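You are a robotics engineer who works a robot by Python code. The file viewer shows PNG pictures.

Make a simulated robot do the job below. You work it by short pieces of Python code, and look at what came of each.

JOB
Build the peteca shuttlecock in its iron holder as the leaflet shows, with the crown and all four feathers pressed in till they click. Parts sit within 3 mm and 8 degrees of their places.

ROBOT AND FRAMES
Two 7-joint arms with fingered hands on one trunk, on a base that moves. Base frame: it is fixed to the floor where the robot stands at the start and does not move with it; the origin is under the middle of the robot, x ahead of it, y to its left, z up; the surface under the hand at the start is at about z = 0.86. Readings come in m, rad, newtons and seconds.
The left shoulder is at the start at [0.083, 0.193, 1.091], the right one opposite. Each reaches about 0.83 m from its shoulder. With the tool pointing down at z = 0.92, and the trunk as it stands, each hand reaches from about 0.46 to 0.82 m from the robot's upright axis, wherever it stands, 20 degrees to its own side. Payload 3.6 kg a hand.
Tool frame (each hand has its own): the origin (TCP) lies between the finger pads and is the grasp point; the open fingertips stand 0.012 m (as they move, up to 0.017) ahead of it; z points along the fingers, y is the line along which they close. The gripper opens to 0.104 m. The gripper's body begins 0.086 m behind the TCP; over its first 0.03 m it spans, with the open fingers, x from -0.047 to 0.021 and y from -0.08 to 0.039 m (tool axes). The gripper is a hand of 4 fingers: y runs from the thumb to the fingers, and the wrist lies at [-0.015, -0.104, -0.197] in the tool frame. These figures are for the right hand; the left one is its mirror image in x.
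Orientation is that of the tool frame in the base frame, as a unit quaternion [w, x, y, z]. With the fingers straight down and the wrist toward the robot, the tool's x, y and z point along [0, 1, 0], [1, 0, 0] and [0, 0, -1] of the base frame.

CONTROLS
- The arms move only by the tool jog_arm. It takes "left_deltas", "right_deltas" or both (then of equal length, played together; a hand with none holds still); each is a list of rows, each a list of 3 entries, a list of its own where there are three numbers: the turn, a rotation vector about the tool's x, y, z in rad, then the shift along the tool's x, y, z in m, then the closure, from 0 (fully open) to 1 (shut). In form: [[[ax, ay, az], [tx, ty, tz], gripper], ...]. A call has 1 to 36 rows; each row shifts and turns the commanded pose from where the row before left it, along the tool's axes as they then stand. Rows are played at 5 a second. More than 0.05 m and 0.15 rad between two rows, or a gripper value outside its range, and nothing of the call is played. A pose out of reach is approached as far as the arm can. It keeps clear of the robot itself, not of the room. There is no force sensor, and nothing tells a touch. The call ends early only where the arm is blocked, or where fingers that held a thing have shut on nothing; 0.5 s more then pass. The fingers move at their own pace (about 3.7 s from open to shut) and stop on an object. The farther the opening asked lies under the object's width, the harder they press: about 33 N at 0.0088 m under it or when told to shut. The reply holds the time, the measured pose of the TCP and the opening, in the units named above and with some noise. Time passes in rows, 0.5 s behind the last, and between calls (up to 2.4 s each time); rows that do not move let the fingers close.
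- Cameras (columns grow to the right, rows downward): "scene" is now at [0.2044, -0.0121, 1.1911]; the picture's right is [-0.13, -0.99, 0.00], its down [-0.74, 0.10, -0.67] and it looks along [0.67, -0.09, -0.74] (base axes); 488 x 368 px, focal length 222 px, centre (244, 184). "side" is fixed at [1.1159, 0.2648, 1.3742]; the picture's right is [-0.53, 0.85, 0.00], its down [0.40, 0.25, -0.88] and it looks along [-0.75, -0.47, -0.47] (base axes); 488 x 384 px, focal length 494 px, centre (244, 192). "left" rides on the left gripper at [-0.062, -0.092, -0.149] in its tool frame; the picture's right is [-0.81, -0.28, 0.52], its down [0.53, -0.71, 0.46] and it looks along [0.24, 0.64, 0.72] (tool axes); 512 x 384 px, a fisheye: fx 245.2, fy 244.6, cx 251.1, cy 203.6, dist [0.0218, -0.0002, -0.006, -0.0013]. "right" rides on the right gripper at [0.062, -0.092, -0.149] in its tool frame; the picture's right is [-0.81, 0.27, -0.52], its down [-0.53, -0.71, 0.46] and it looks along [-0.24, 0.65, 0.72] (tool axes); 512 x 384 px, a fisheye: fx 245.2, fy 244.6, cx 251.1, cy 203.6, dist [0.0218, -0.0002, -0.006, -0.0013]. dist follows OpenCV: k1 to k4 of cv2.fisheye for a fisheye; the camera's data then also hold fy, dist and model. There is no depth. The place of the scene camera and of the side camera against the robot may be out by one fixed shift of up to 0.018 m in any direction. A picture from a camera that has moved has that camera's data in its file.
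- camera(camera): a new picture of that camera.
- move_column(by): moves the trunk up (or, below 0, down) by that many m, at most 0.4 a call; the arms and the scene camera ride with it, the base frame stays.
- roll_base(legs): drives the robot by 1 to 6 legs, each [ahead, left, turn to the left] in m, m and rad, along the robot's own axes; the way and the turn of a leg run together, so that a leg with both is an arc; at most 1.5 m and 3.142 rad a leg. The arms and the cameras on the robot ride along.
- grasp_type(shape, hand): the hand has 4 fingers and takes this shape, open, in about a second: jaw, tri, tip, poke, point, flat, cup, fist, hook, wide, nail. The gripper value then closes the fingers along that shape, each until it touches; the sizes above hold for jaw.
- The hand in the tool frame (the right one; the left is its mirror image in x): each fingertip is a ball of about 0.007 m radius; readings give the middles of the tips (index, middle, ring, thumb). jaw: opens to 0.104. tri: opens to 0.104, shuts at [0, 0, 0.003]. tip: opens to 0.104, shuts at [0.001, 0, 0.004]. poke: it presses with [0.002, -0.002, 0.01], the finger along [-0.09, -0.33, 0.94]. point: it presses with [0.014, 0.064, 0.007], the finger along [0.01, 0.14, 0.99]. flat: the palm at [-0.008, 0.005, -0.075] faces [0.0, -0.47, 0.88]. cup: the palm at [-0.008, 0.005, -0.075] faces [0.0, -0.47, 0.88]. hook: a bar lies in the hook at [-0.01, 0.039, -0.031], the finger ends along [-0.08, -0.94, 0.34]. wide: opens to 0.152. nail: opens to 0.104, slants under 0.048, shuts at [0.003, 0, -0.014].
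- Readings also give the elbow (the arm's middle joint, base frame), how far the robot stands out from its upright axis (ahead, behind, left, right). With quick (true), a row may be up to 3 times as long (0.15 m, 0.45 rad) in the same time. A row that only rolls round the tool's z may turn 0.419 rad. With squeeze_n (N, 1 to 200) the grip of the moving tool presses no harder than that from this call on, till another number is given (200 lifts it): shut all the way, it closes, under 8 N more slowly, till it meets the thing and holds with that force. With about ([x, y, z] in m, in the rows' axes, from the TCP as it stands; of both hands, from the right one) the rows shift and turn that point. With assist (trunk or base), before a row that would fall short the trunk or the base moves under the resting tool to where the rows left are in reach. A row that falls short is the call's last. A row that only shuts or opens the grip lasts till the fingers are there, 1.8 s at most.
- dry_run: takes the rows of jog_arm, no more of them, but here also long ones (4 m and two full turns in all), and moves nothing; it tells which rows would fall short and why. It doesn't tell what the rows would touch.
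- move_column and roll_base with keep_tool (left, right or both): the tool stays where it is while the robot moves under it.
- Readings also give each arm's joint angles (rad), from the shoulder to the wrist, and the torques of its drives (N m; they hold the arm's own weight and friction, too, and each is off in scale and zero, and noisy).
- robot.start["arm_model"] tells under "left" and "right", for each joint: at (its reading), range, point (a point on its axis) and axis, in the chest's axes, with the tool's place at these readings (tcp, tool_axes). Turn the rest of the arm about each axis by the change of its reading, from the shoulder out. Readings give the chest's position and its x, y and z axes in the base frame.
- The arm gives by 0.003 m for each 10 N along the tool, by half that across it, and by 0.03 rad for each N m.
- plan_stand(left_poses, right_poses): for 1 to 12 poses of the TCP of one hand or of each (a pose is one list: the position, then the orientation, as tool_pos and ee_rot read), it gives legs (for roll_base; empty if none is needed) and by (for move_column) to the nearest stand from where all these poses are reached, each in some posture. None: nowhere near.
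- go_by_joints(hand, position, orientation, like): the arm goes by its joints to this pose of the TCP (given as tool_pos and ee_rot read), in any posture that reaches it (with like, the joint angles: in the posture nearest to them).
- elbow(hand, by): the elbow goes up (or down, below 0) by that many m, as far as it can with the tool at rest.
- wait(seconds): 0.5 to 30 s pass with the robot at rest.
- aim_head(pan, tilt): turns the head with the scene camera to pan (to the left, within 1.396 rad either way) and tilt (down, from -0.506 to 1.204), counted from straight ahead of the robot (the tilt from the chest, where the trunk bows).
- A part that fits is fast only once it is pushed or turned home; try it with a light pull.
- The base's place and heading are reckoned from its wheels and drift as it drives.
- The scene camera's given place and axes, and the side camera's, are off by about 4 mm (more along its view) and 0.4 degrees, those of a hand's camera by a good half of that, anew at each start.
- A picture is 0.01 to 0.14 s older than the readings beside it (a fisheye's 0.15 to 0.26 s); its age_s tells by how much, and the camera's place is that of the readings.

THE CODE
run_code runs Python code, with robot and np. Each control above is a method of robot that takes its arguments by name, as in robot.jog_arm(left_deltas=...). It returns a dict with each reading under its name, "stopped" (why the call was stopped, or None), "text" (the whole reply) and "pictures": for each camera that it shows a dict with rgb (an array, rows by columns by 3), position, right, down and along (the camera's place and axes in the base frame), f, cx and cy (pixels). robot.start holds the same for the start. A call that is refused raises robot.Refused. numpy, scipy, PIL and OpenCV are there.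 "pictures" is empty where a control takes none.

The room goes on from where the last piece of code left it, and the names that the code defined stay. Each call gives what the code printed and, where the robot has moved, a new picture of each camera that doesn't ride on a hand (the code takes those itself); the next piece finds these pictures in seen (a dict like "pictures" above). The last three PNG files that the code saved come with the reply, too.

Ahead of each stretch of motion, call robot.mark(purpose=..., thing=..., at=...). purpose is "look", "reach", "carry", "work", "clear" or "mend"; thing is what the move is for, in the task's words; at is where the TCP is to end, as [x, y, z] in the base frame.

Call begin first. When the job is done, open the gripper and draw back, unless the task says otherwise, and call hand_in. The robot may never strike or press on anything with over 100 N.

Request:
begin()

```text
The code runs in /workdir/runs/start0.
t: 0.0
left_tool_pos: [0.5821, 0.1217, 1.1732]
left_ee_rot: [0.001, 0.707, 0.708, 0.0]
left_grip_width: 0.1037
left_shape: jaw
left_fingertips: [[-0.0065, 0.0581, 0.0034], [0.0108, 0.0593, 0.0041], [0.0289, 0.0599, 0.0004], [-0.0007, -0.0599, 0.0016]]
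left_joint angles: [2.297, 0.408, -0.796, 1.457, 0.998, -2.011, 0.735]
left_joint torques: [24.26, 0.31, 6.14, 0.03, -0.54, 0.53, -0.14]
left_elbow: [0.3736, 0.2977, 1.1532]
right_tool_pos: [0.439, -0.2031, 1.1241]
right_ee_rot: [0.0, 0.707, 0.707, 0.001]
right_grip_width: 0.1039
right_shape: jaw
right_fingertips: [[0.0052, 0.0582, 0.003], [-0.0111, 0.0589, 0.0038], [-0.0281, 0.0587, 0.0002], [-0.0001, -0.0589, 0.0021]]
right_joint angles: [2.253, 0.934, -0.789, 2.128, -1.677, 2.011, -2.096]
right_joint torques: [7.26, -0.05, 3.22, -1.56, -0.45, -0.26, -0.04]
right_elbow: [0.2816, -0.4306, 1.1322]
trunk travel left (down, up): [-0.322, 0.214]
robot x, y, heading: [-0.0037, -0.0035, -0.0]
stands out: [0.659, 0.28, 0.376, 0.507]
chest position: [0.0661, -0.0004, 1.1014]
chest axes: [[0.8372, 0.0, -0.5469], [0.0, 1.0, 0.0], [0.5469, 0.0, 0.8372]]
head pan, tilt: [-0.131, 0.836]
at 0 s; pictures: scene, side
```

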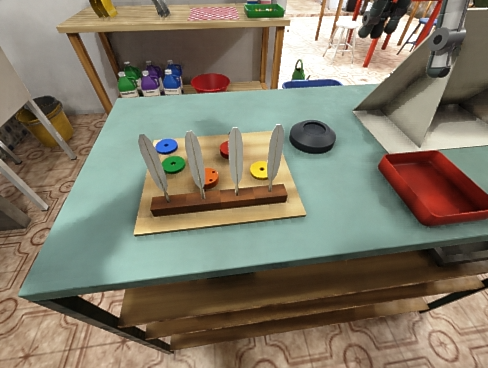

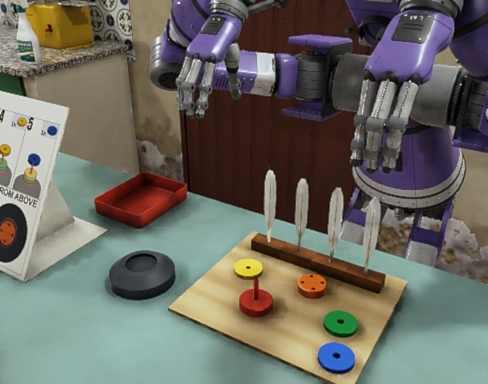

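```python
from PIL import Image
import os
print(os.getcwd())
print(robot.start.keys())
P={}
for c in ['scene','side','left','right']:
    r=robot.camera(camera=c)
    p=r['pictures'][c]
    P[c]=p
    print(c,{k:v for k,v in p.items() if k!='rgb'})
    im=Image.fromarray(p['rgb']); im.resize((im.width*3,im.height*3),Image.LANCZOS).save(f'{c}0.png')
print(robot.start['arm_model'])
```

```text
/workdir/runs/start0
dict_keys(['stopped', 'text', 't', 'left_tool_pos', 'left_ee_rot', 'left_grip_width', 'left_shape', 'left_fingertips', 'left_joint angles', 'left_joint torques', 'left_elbow', 'right_tool_pos', 'right_ee_rot', 'right_grip_width', 'right_shape', 'right_fingertips', 'right_joint angles', 'right_joint torques', 'right_elbow', 'trunk travel left (down, up)', 'robot x, y, heading', 'stands out', 'chest position', 'chest axes', 'head pan, tilt', 'pictures', 'arm_model'])
scene {'position': array([ 0.2044, -0.0121,  1.1911]), 'right': array([-0.1313, -0.9913,  0.    ]), 'down': array([-0.7351,  0.0974, -0.6709]), 'along': array([ 0.6651, -0.0881, -0.7415]), 'f': 221.9, 'cx': 244.0, 'cy': 184.0, 'age_s': 0.032}
side {'position': array([1.1159, 0.2648, 1.3742]), 'right': array([-0.5278,  0.8494,  0.    ]), 'down': array([ 0.3999,  0.2485, -0.8822]), 'along': array([-0.7493, -0.4656, -0.4708]), 'f': 494.5, 'cx': 244.0, 'cy': 192.0, 'age_s': 0.088}
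left {'position': array([0.4904, 0.0599, 1.3217]), 'right': array([-0.2762, -0.8104, -0.5167]), 'down': array([-0.7138,  0.5329, -0.4543]), 'along': array([ 0.6435,  0.2434, -0.7257]), 'f': 245.2, 'cx': 251.1, 'cy': 203.6, 'fy': 244.6, 'dist': array([ 0.0218, -0.0002, -0.006 , -0.0013]), 'model': 'fisheye', 'age_s': 0.202}
right {'position': array([ 0.3467, -0.1412,  1.2735]), 'right': array([ 0.2748, -0.8102,  0.5176]), 'down': array([-0.712 , -0.5333, -0.4567]), 'along': array([ 0.6462, -0.2431, -0.7235]), 'f': 245.2, 'cx': 251.1, 'cy': 203.6, 'fy': 244.6, 'dist': array([ 0.0218, -0.0002, -0.006 , -0.0013]), 'model': 'fisheye', 'age_s': 0.243}
{'left': {'at': [2.29598, 0.40876, -0.79622, 1.45718, 0.9978, -2.0101, 0.73443], 'range': [[-1.15192, 2.96706], [-0.40143, 2.56563], [-2.56563, 2.56563], [0.03491, 2.51327], [-2.86234, 2.86234], [-2.00713, 2.00713], [-3.00197, 3.00197]], 'point': [[0.02, 0.1246, 0.0], [0.02, 0.1926, 0.0], [0.0843, 0.2298, 0.057], [0.2269, 0.2975, 0.2107], [0.2318, 0.2553, 0.2975], [0.1982, 0.1365, 0.4495], [0.2499, 0.1365, 0.4308]], 'axis': [[0.0, -1.0, 0.0], [-0.6633, 0.0, 0.7484], [-0.6867, -0.3975, -0.6086], [0.6821, -0.6418, -0.3504], [0.1719, 0.6065, -0.7763], [-0.2275, -0.7423, -0.6303], [-0.9406, 0.0, 0.3396]], 'slides': [False, False, False, False, False, False, False], 'tcp': [0.3935, 0.1215, 0.3415], 'tool_axes': [[0.0, 1.0, -0.0001], [0.8372, 0.0001, 0.5468], [0.5468, 0.0, -0.8372]]}, 'right': {'at': [2.25409, 0.93358, -0.78871, 2.12756, -1.67813, 2.00992, -2.09631], 'range': [[-1.15192, 2.96706], [-0.40143, 2.56563], [-2.56563, 2.56563], [0.03491, 2.51327], [-2.86234, 2.86234], [-2.00713, 2.00713], [-3.00197, 3.00197]], 'point': [[0.02, -0.1246, 0.0], [0.02, -0.1926, 0.0], [0.0632, -0.2678, 0.0352], [0.1639, -0.4311, 0.1436], [0.1526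, -0.3723, 0.2195], [0.1044, -0.2189, 0.3314], [0.1561, -0.2189, 0.3127]], 'axis': [[0.0, -1.0, 0.0], [0.6313, 0.0, -0.7755], [0.4615, -0.8037, 0.3756], [-0.8872, -0.4194, 0.1925], [-0.2462, 0.7831, 0.5711], [-0.293, 0.5015, -0.814], [0.9409, -0.0001, -0.3387]], 'slides': [False, False, False, False, False, False, False], 'tcp': [0.2998, -0.2039, 0.2235], 'tool_axes': [[0.0, 1.0, -0.0003], [0.8368, 0.0002, 0.5476], [0.5476, -0.0002, -0.8368]]}}
at 0 s; pictures: side0.png, left0.png, right0.png
```

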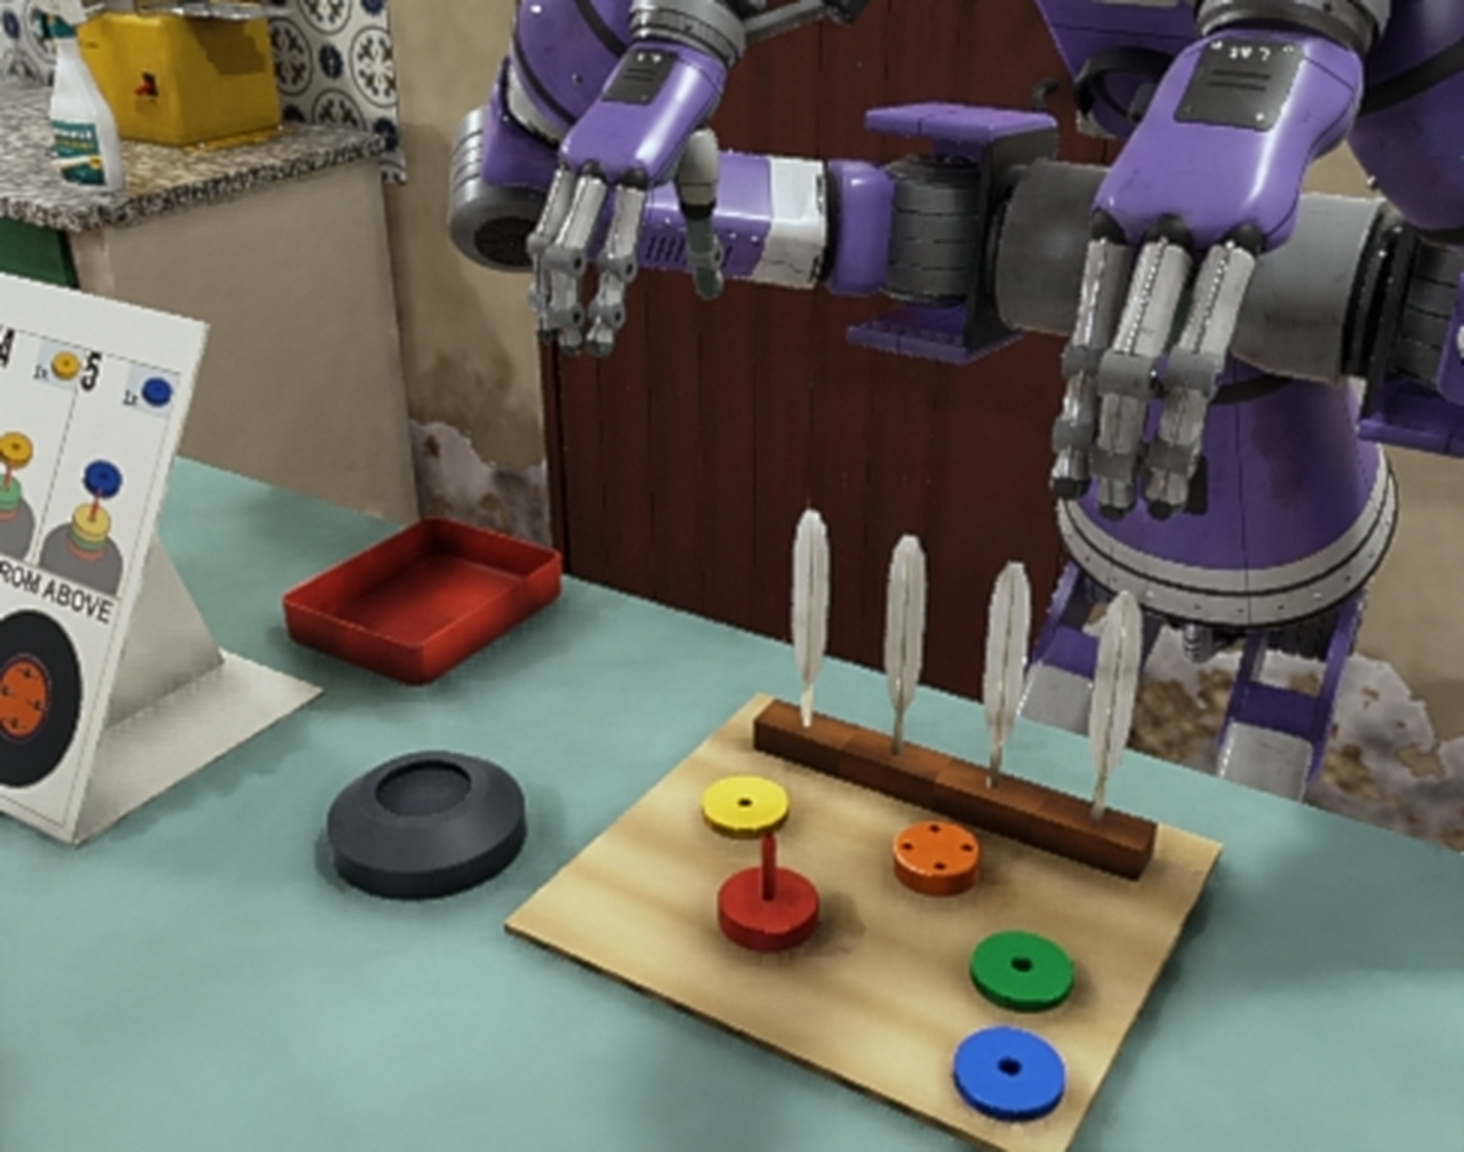

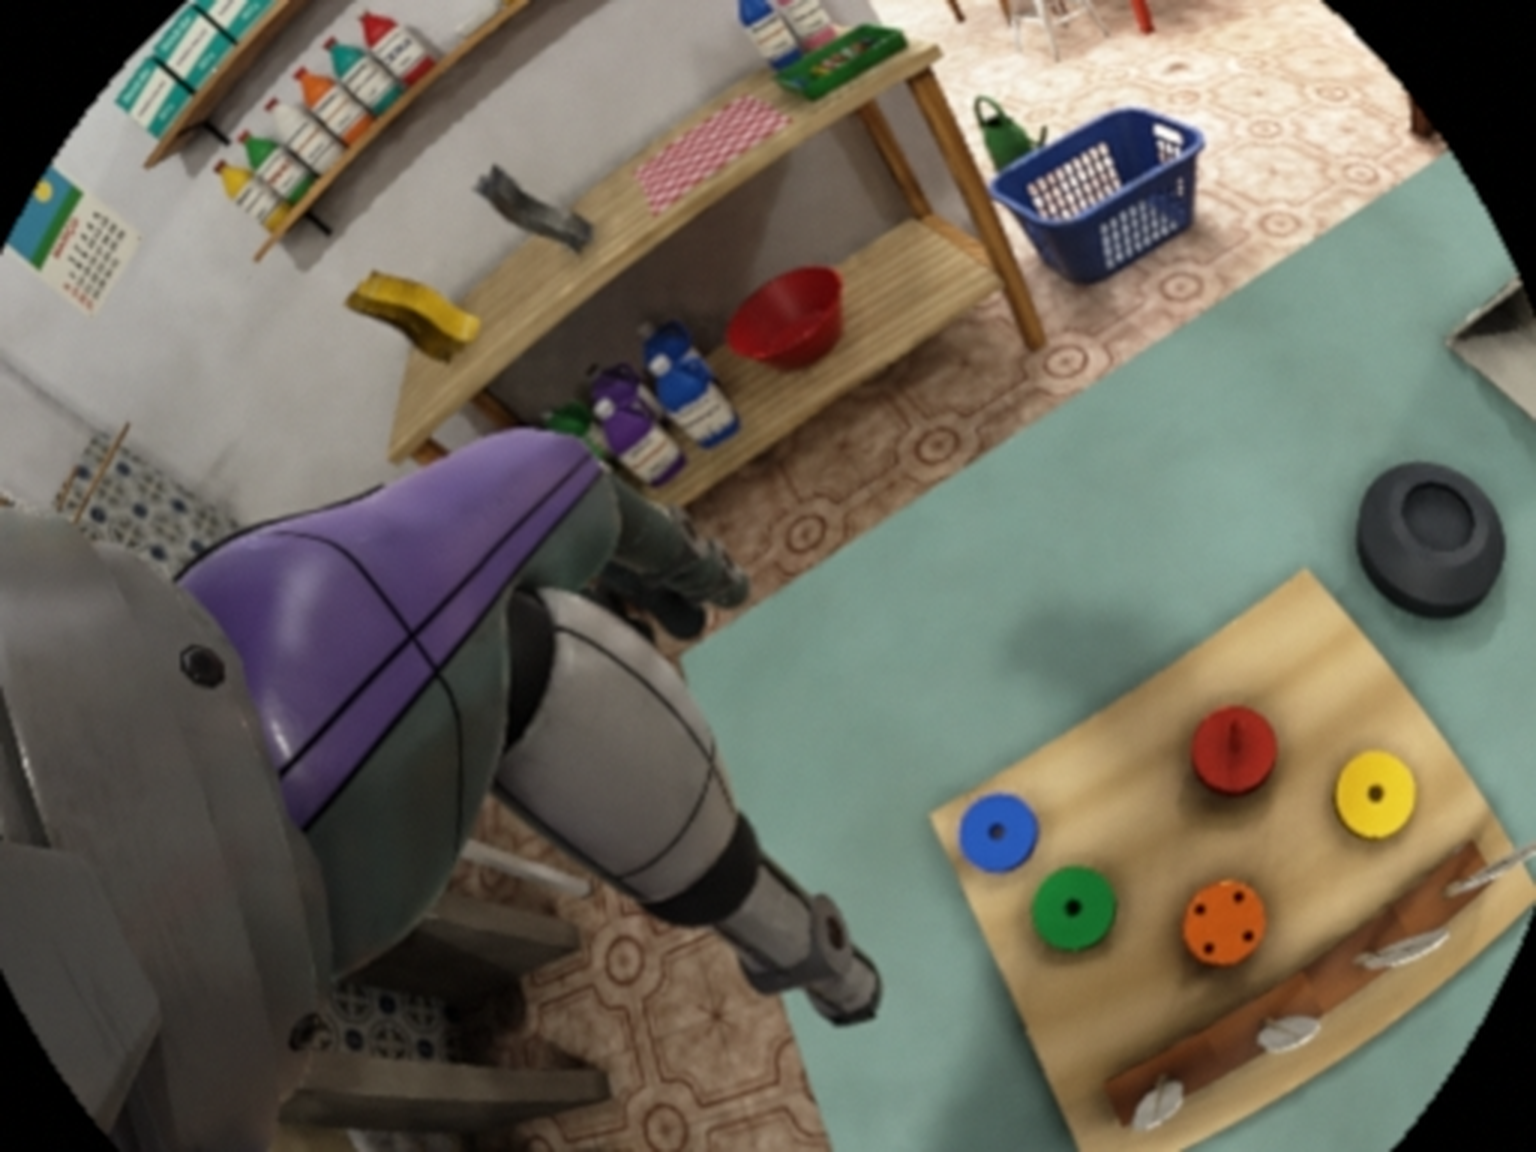

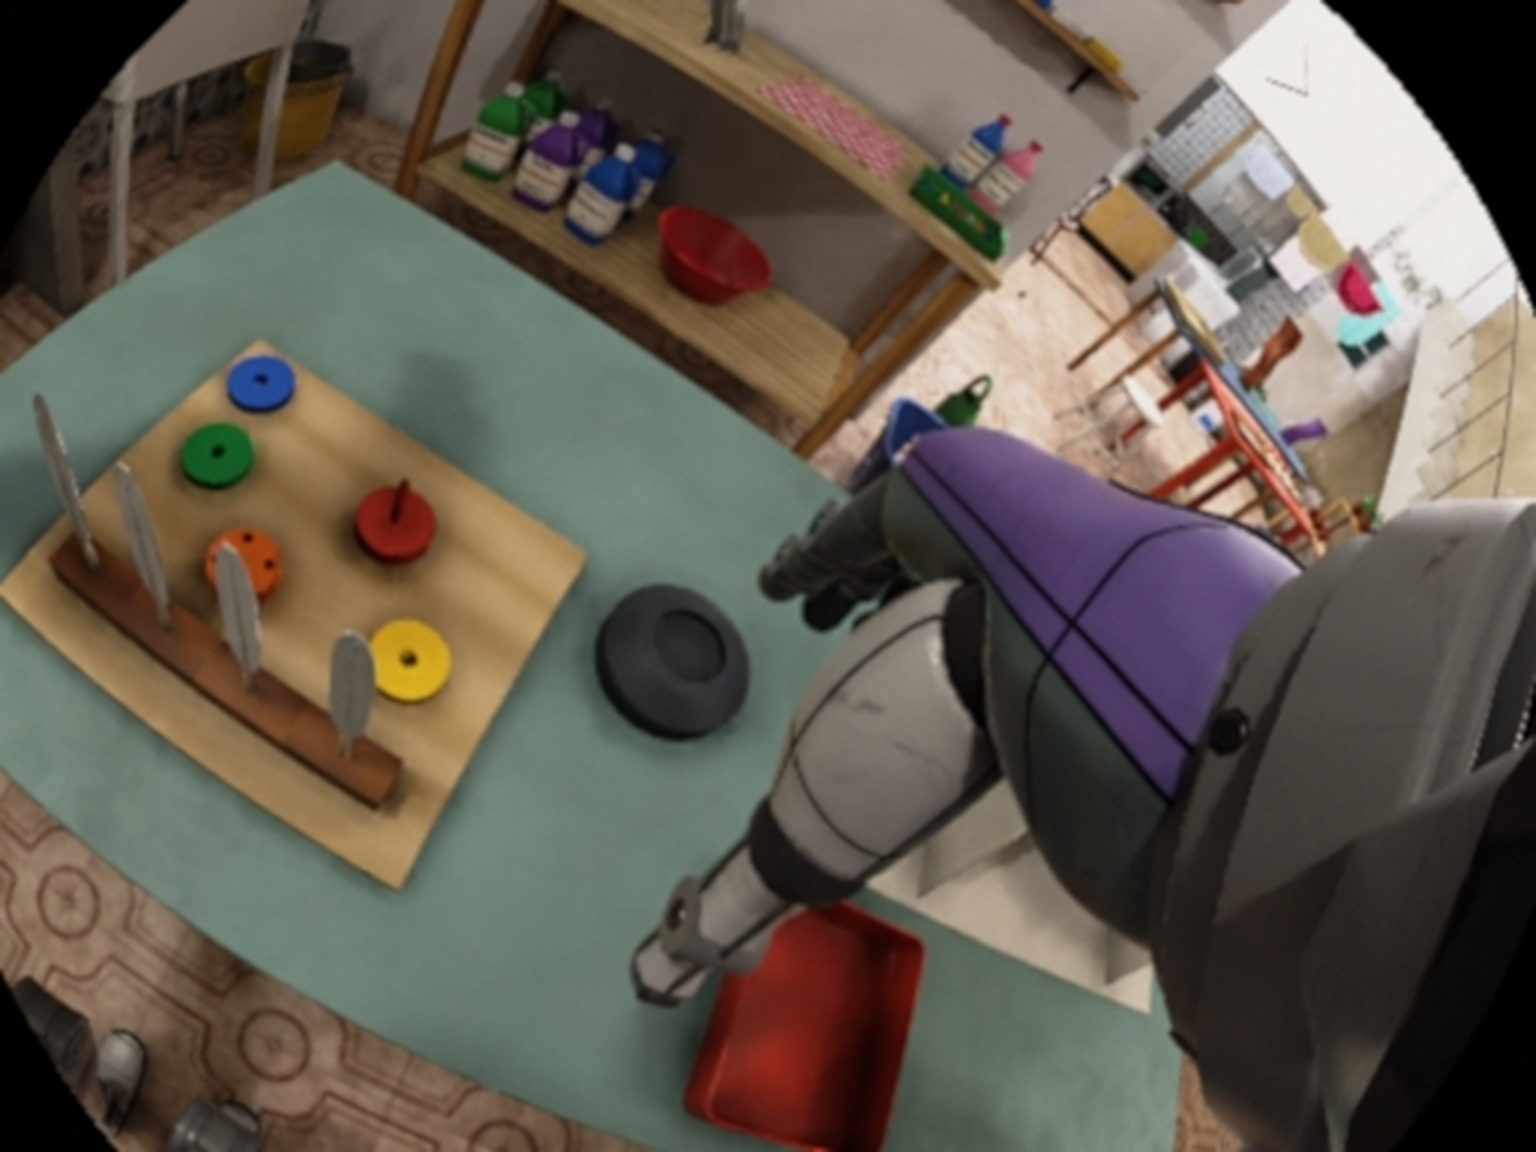

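```python
import cv2
def crop(p,box,s,name):
    im=Image.fromarray(p['rgb'] if isinstance(p,dict) else p).crop(box)
    im.resize((int(im.width*s),int(im.height*s)),Image.BICUBIC).save(name)
def avg(c,n=6):
    ims=[]
    for i in range(n):
        p=robot.camera(camera=c)['pictures'][c]; ims.append(p['rgb'].astype(float))
    p=dict(p); p['rgb']=np.clip(np.mean(ims,0)+.5,0,255).astype(np.uint8); p['frgb']=np.mean(ims,0); return p
def ray(p,u,v):
    if p.get('model')=='fisheye':
        x=(u-p['cx'])/p['f']; y=(v-p['cy'])/p['fy']; td=np.hypot(x,y); k=p['dist']
        t=td
        for i in range(20):
            t=t-(t*(1+k[0]*t**2+k[1]*t**4+k[2]*t**6+k[3]*t**8)-td)/(1+3*k[0]*t**2+5*k[1]*t**4+7*k[2]*t**6+9*k[3]*t**8)
        d=np.array([np.sin(t)*x/td,np.sin(t)*y/td,np.cos(t)]) if td>1e-9 else np.array([0,0,1.])
    else:
        d=np.array([(u-p['cx'])/p['f'],(v-p['cy'])/p['f'],1])
    d=d[0]*p['right']+d[1]*p['down']+d[2]*p['along']
    return d/np.linalg.norm(d)
def onz(p,u,v,z):
    d=ray(p,u,v); return p['position']+d*(z-p['position'][2])/d[2]
def proj(p,X):
    X=np.atleast_2d(X)-p['position']; x=X@p['right']; y=X@p['down']; z=X@p['along']
    if p.get('model')=='fisheye':
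        r=np.hypot(x,y); t=np.arctan2(r,z); k=p['dist']; td=t*(1+k[0]*t**2+k[1]*t**4+k[2]*t**6+k[3]*t**8)
        return np.stack([p['cx']+p['f']*td*x/r,p['cy']+p['fy']*td*y/r],-1)
    return np.stack([p['cx']+p['f']*x/z,p['cy']+p['f']*y/z],-1)
def tri(obs):
    A=np.zeros((3,3));b=np.zeros(3)
    for p,u,v in obs:
        d=ray(p,u,v);M=np.eye(3)-np.outer(d,d);A+=M;b+=M@p['position']
    X=np.linalg.solve(A,b)
    return X,[np.round(proj(p,X)[0]-[u,v],1) for p,u,v in obs]
np.set_printoptions(precision=4,suppress=True)
for c in P: P[c]=avg(c)
crop(P['side'],(0,80,130,300),6,'a.png')
crop(P['scene'],(0,0,488,368),3,'b.png')
print(onz(P['side'],25,281,.86),onz(P['side'],107,230,.86))
print(onz(P['scene'],353,112,.86))
print(tri([(P['side'],25,281),(P['scene'],353,112),(P['left'],1450/3,343/3)]))
```

```text
[ 0.7536 -0.3862  0.86  ] [ 0.5695 -0.3861  0.86  ]
[ 0.7348 -0.3956  0.86  ]
(array([ 0.7417, -0.4063,  0.8513]), [array([-0.6, -3.6]), array([1.3, 1.2]), array([-3.1,  0.5])])
at 0 s; pictures: a.png, b.png
```

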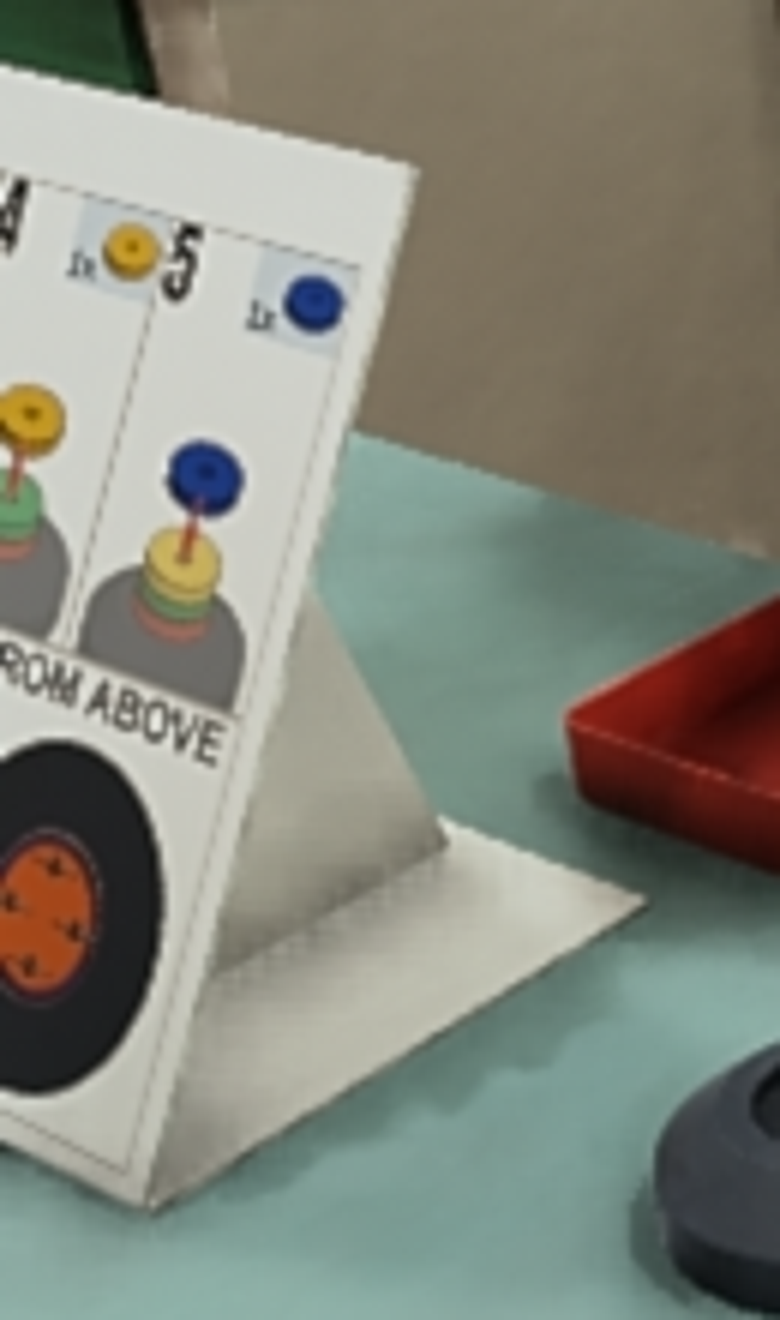

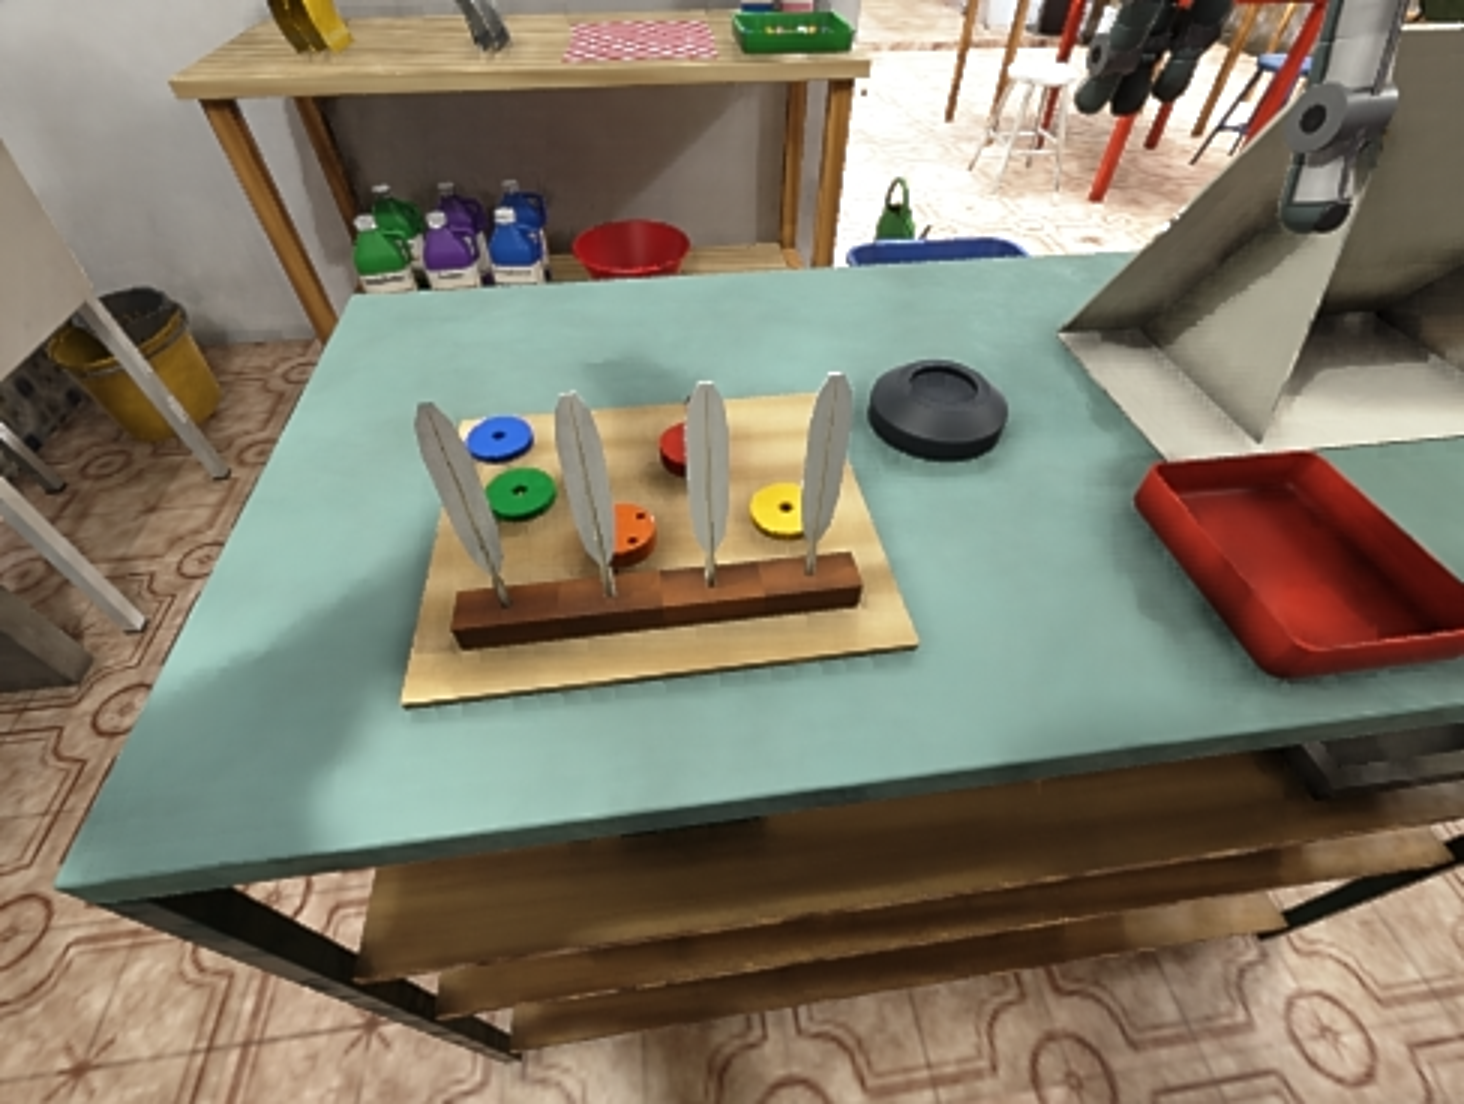

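```python
from PIL import ImageDraw
def gcrop(p,box,s,name,step=10,pts=None):
    im=Image.fromarray(p['rgb']).crop(box)
    im=im.resize((int(im.width*s),int(im.height*s)),Image.BICUBIC)
    d=ImageDraw.Draw(im)
    for u in range((box[0]//step+1)*step,box[2],step):
        x=(u+.5-box[0])*s; d.line([(x,0),(x,8)],fill=(255,255,0)); d.text((x+2,8),str(u),fill=(255,255,0))
    for v in range((box[1]//step+1)*step,box[3],step):
        y=(v+.5-box[1])*s; d.line([(0,y),(8,y)],fill=(255,255,0)); d.text((10,y-4),str(v),fill=(255,255,0))
    if pts is not None:
        for u,v in pts:
            x=(u+.5-box[0])*s;y=(v+.5-box[1])*s; d.ellipse([x-1,y-1,x+1,y+1],fill=(255,0,255))
    im.save(name)
gcrop(P['side'],(220,160,420,384),6,'a.png')
gcrop(P['left'],(300,140,512,384),6,'b.png')
gcrop(P['right'],(0,100,260,310),6,'c.png')
d=ray(P['side'],69.5,107.5); print(P['side']['position']+d*(-.386-P['side']['position'][1])/d[1])
```

```text
[ 0.6072 -0.386   1.1164]
at 0 s; pictures: a.png, b.png, c.png
```

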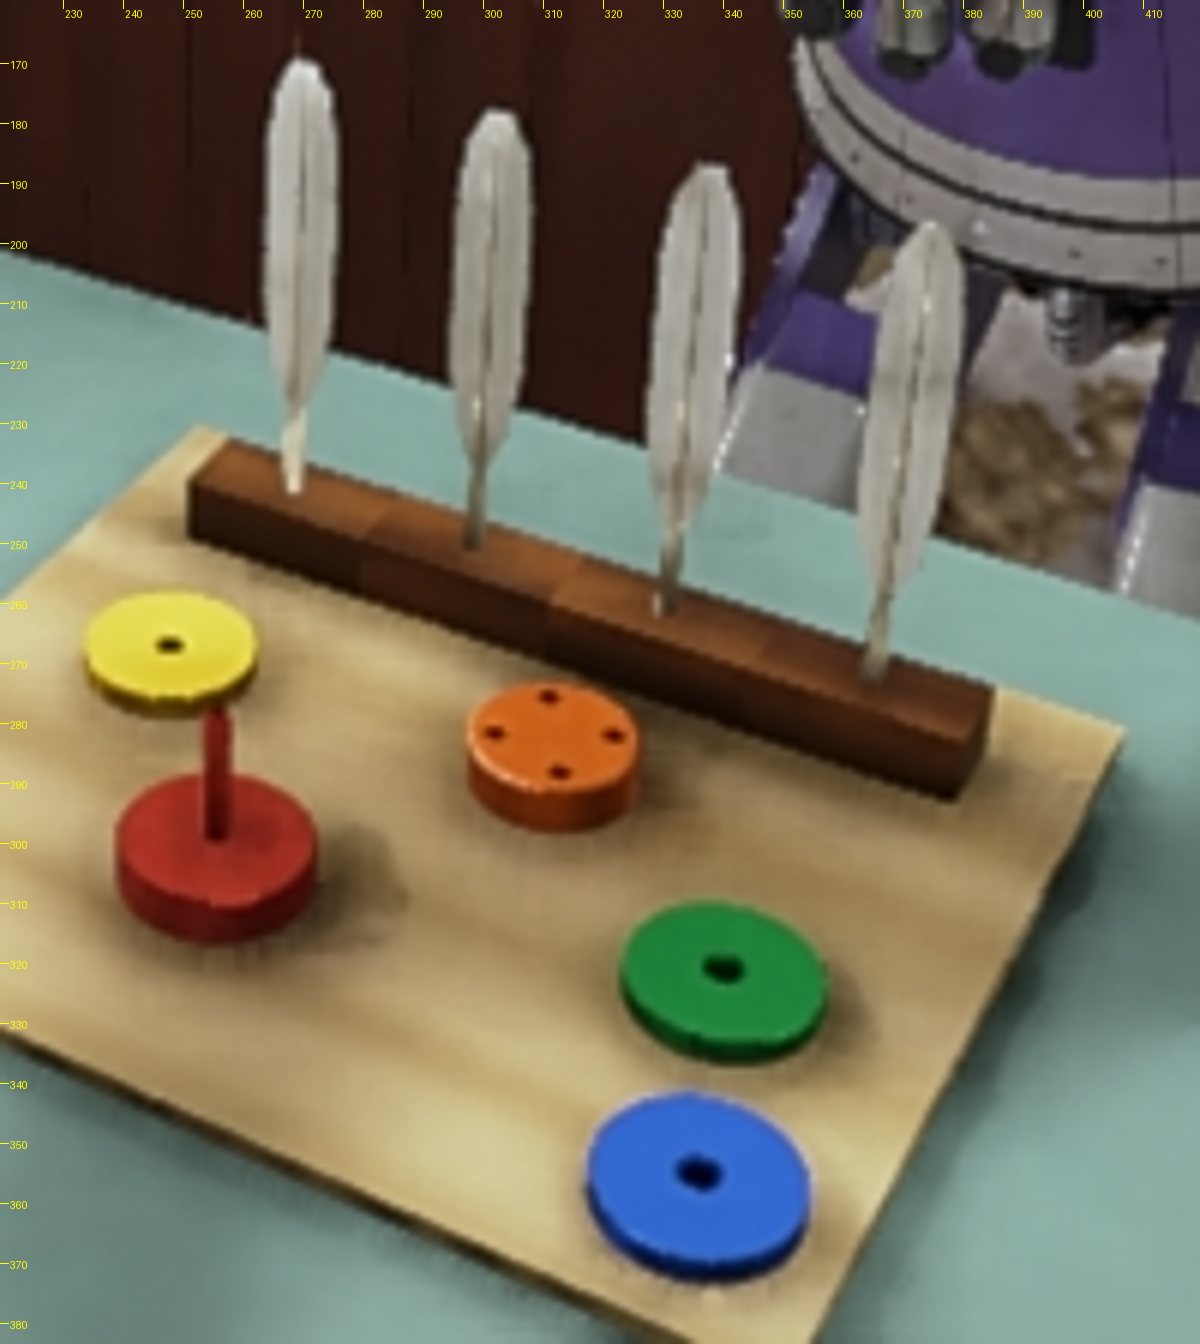

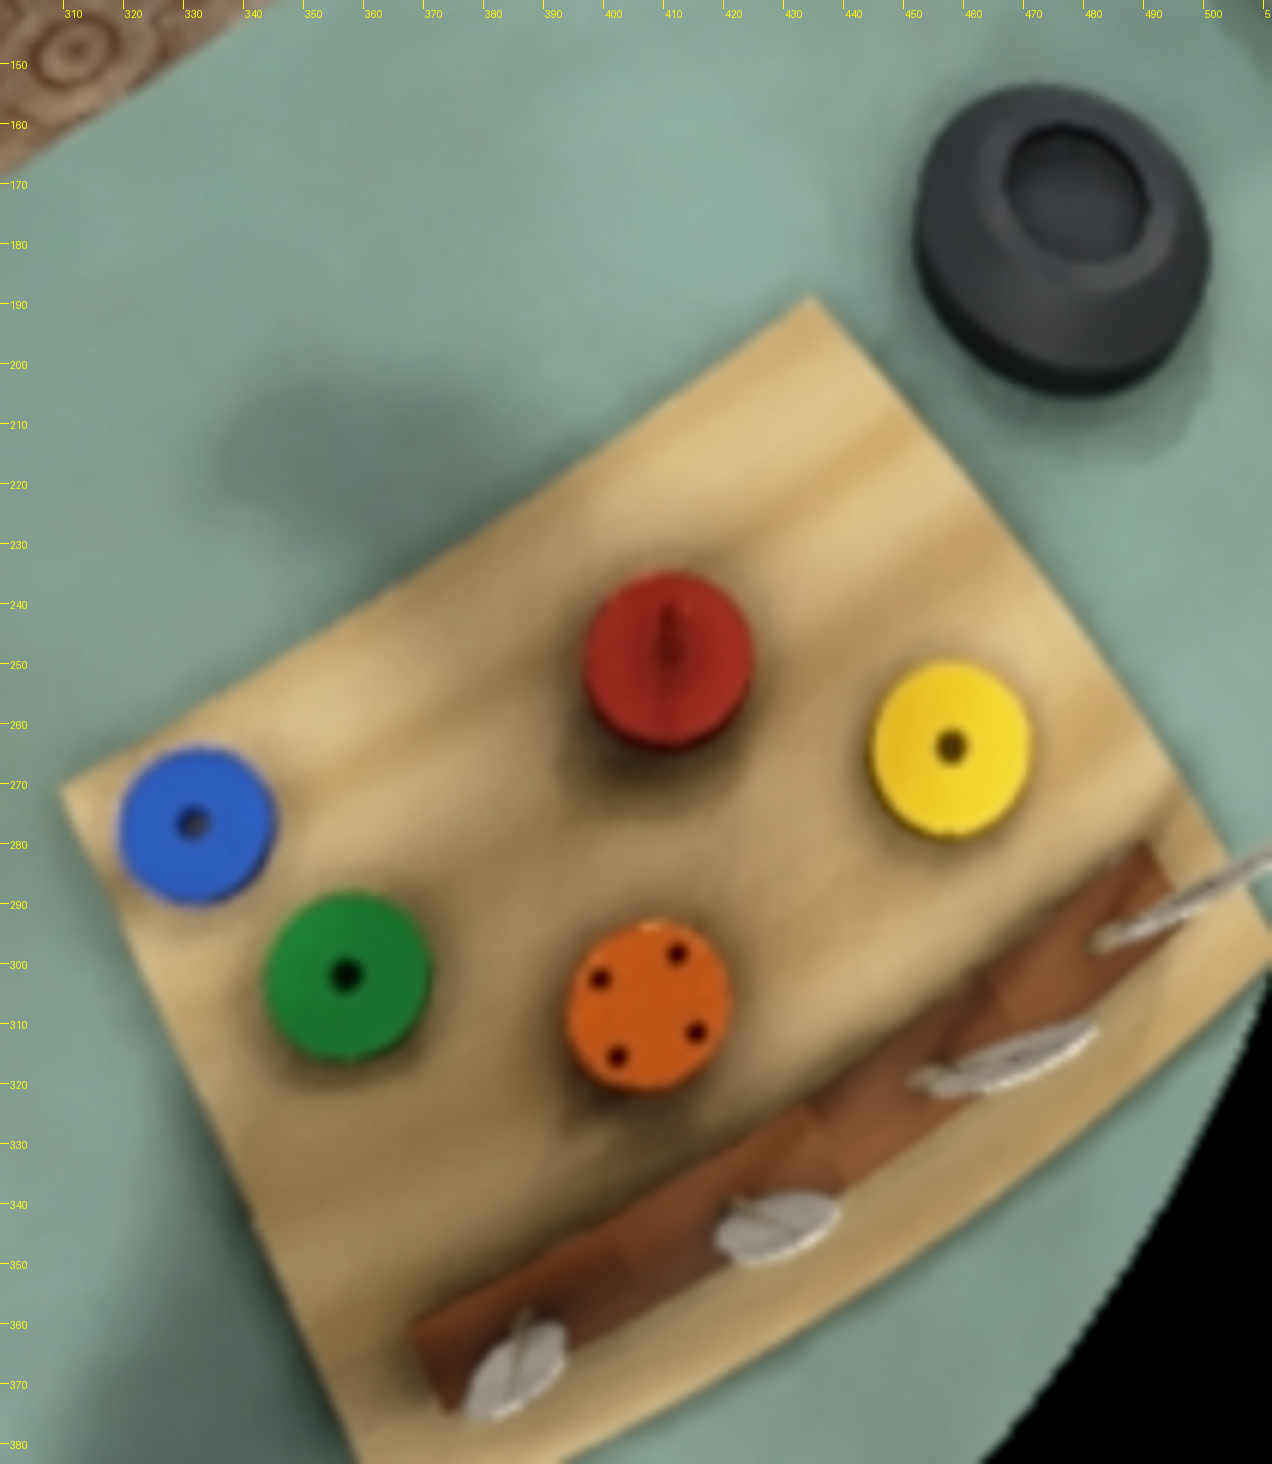

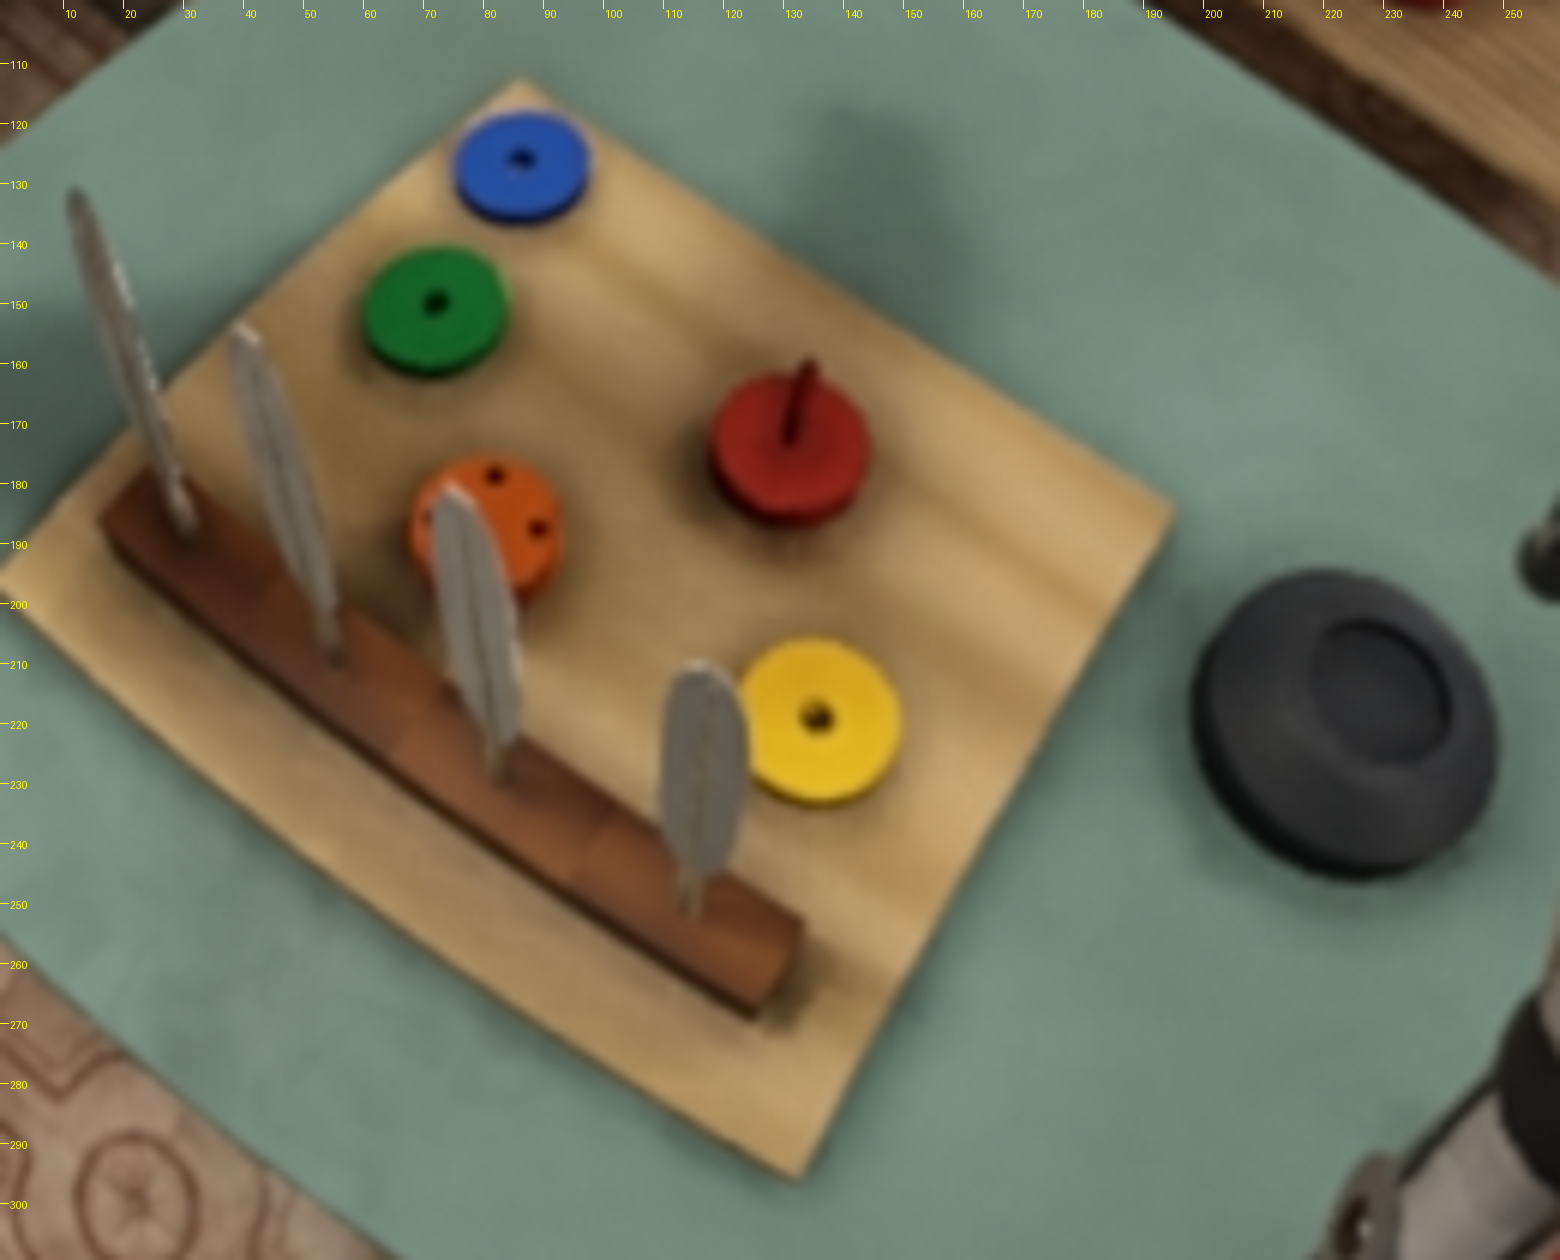

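```python
gcrop(P['scene'],(125,110,345,245),7,'a.png')
gcrop(P['side'],(95,235,290,335),7,'b.png')
def dark(p,u,v,r=3.0):
    g=p['frgb'].max(2) if 'frgb' in p else p['rgb'].max(2).astype(float)
    for it in range(4):
        u0,v0=int(round(u)),int(round(v));R=int(np.ceil(r))+1
        vv,uu=np.mgrid[v0-R:v0+R+1,u0-R:u0+R+1]
        w=g[vv,uu];m=np.hypot(uu-u,vv-v)<=r
        bg=np.median(w[~m]); ww=np.clip(bg-w-0.2*(bg-w[m].min()),0,None)*m
        u=(ww*uu).sum()/ww.sum();v=(ww*vv).sum()/ww.sum()
    return round(u,2),round(v,2)
```

```text
at 0 s; pictures: a.png, b.png
```

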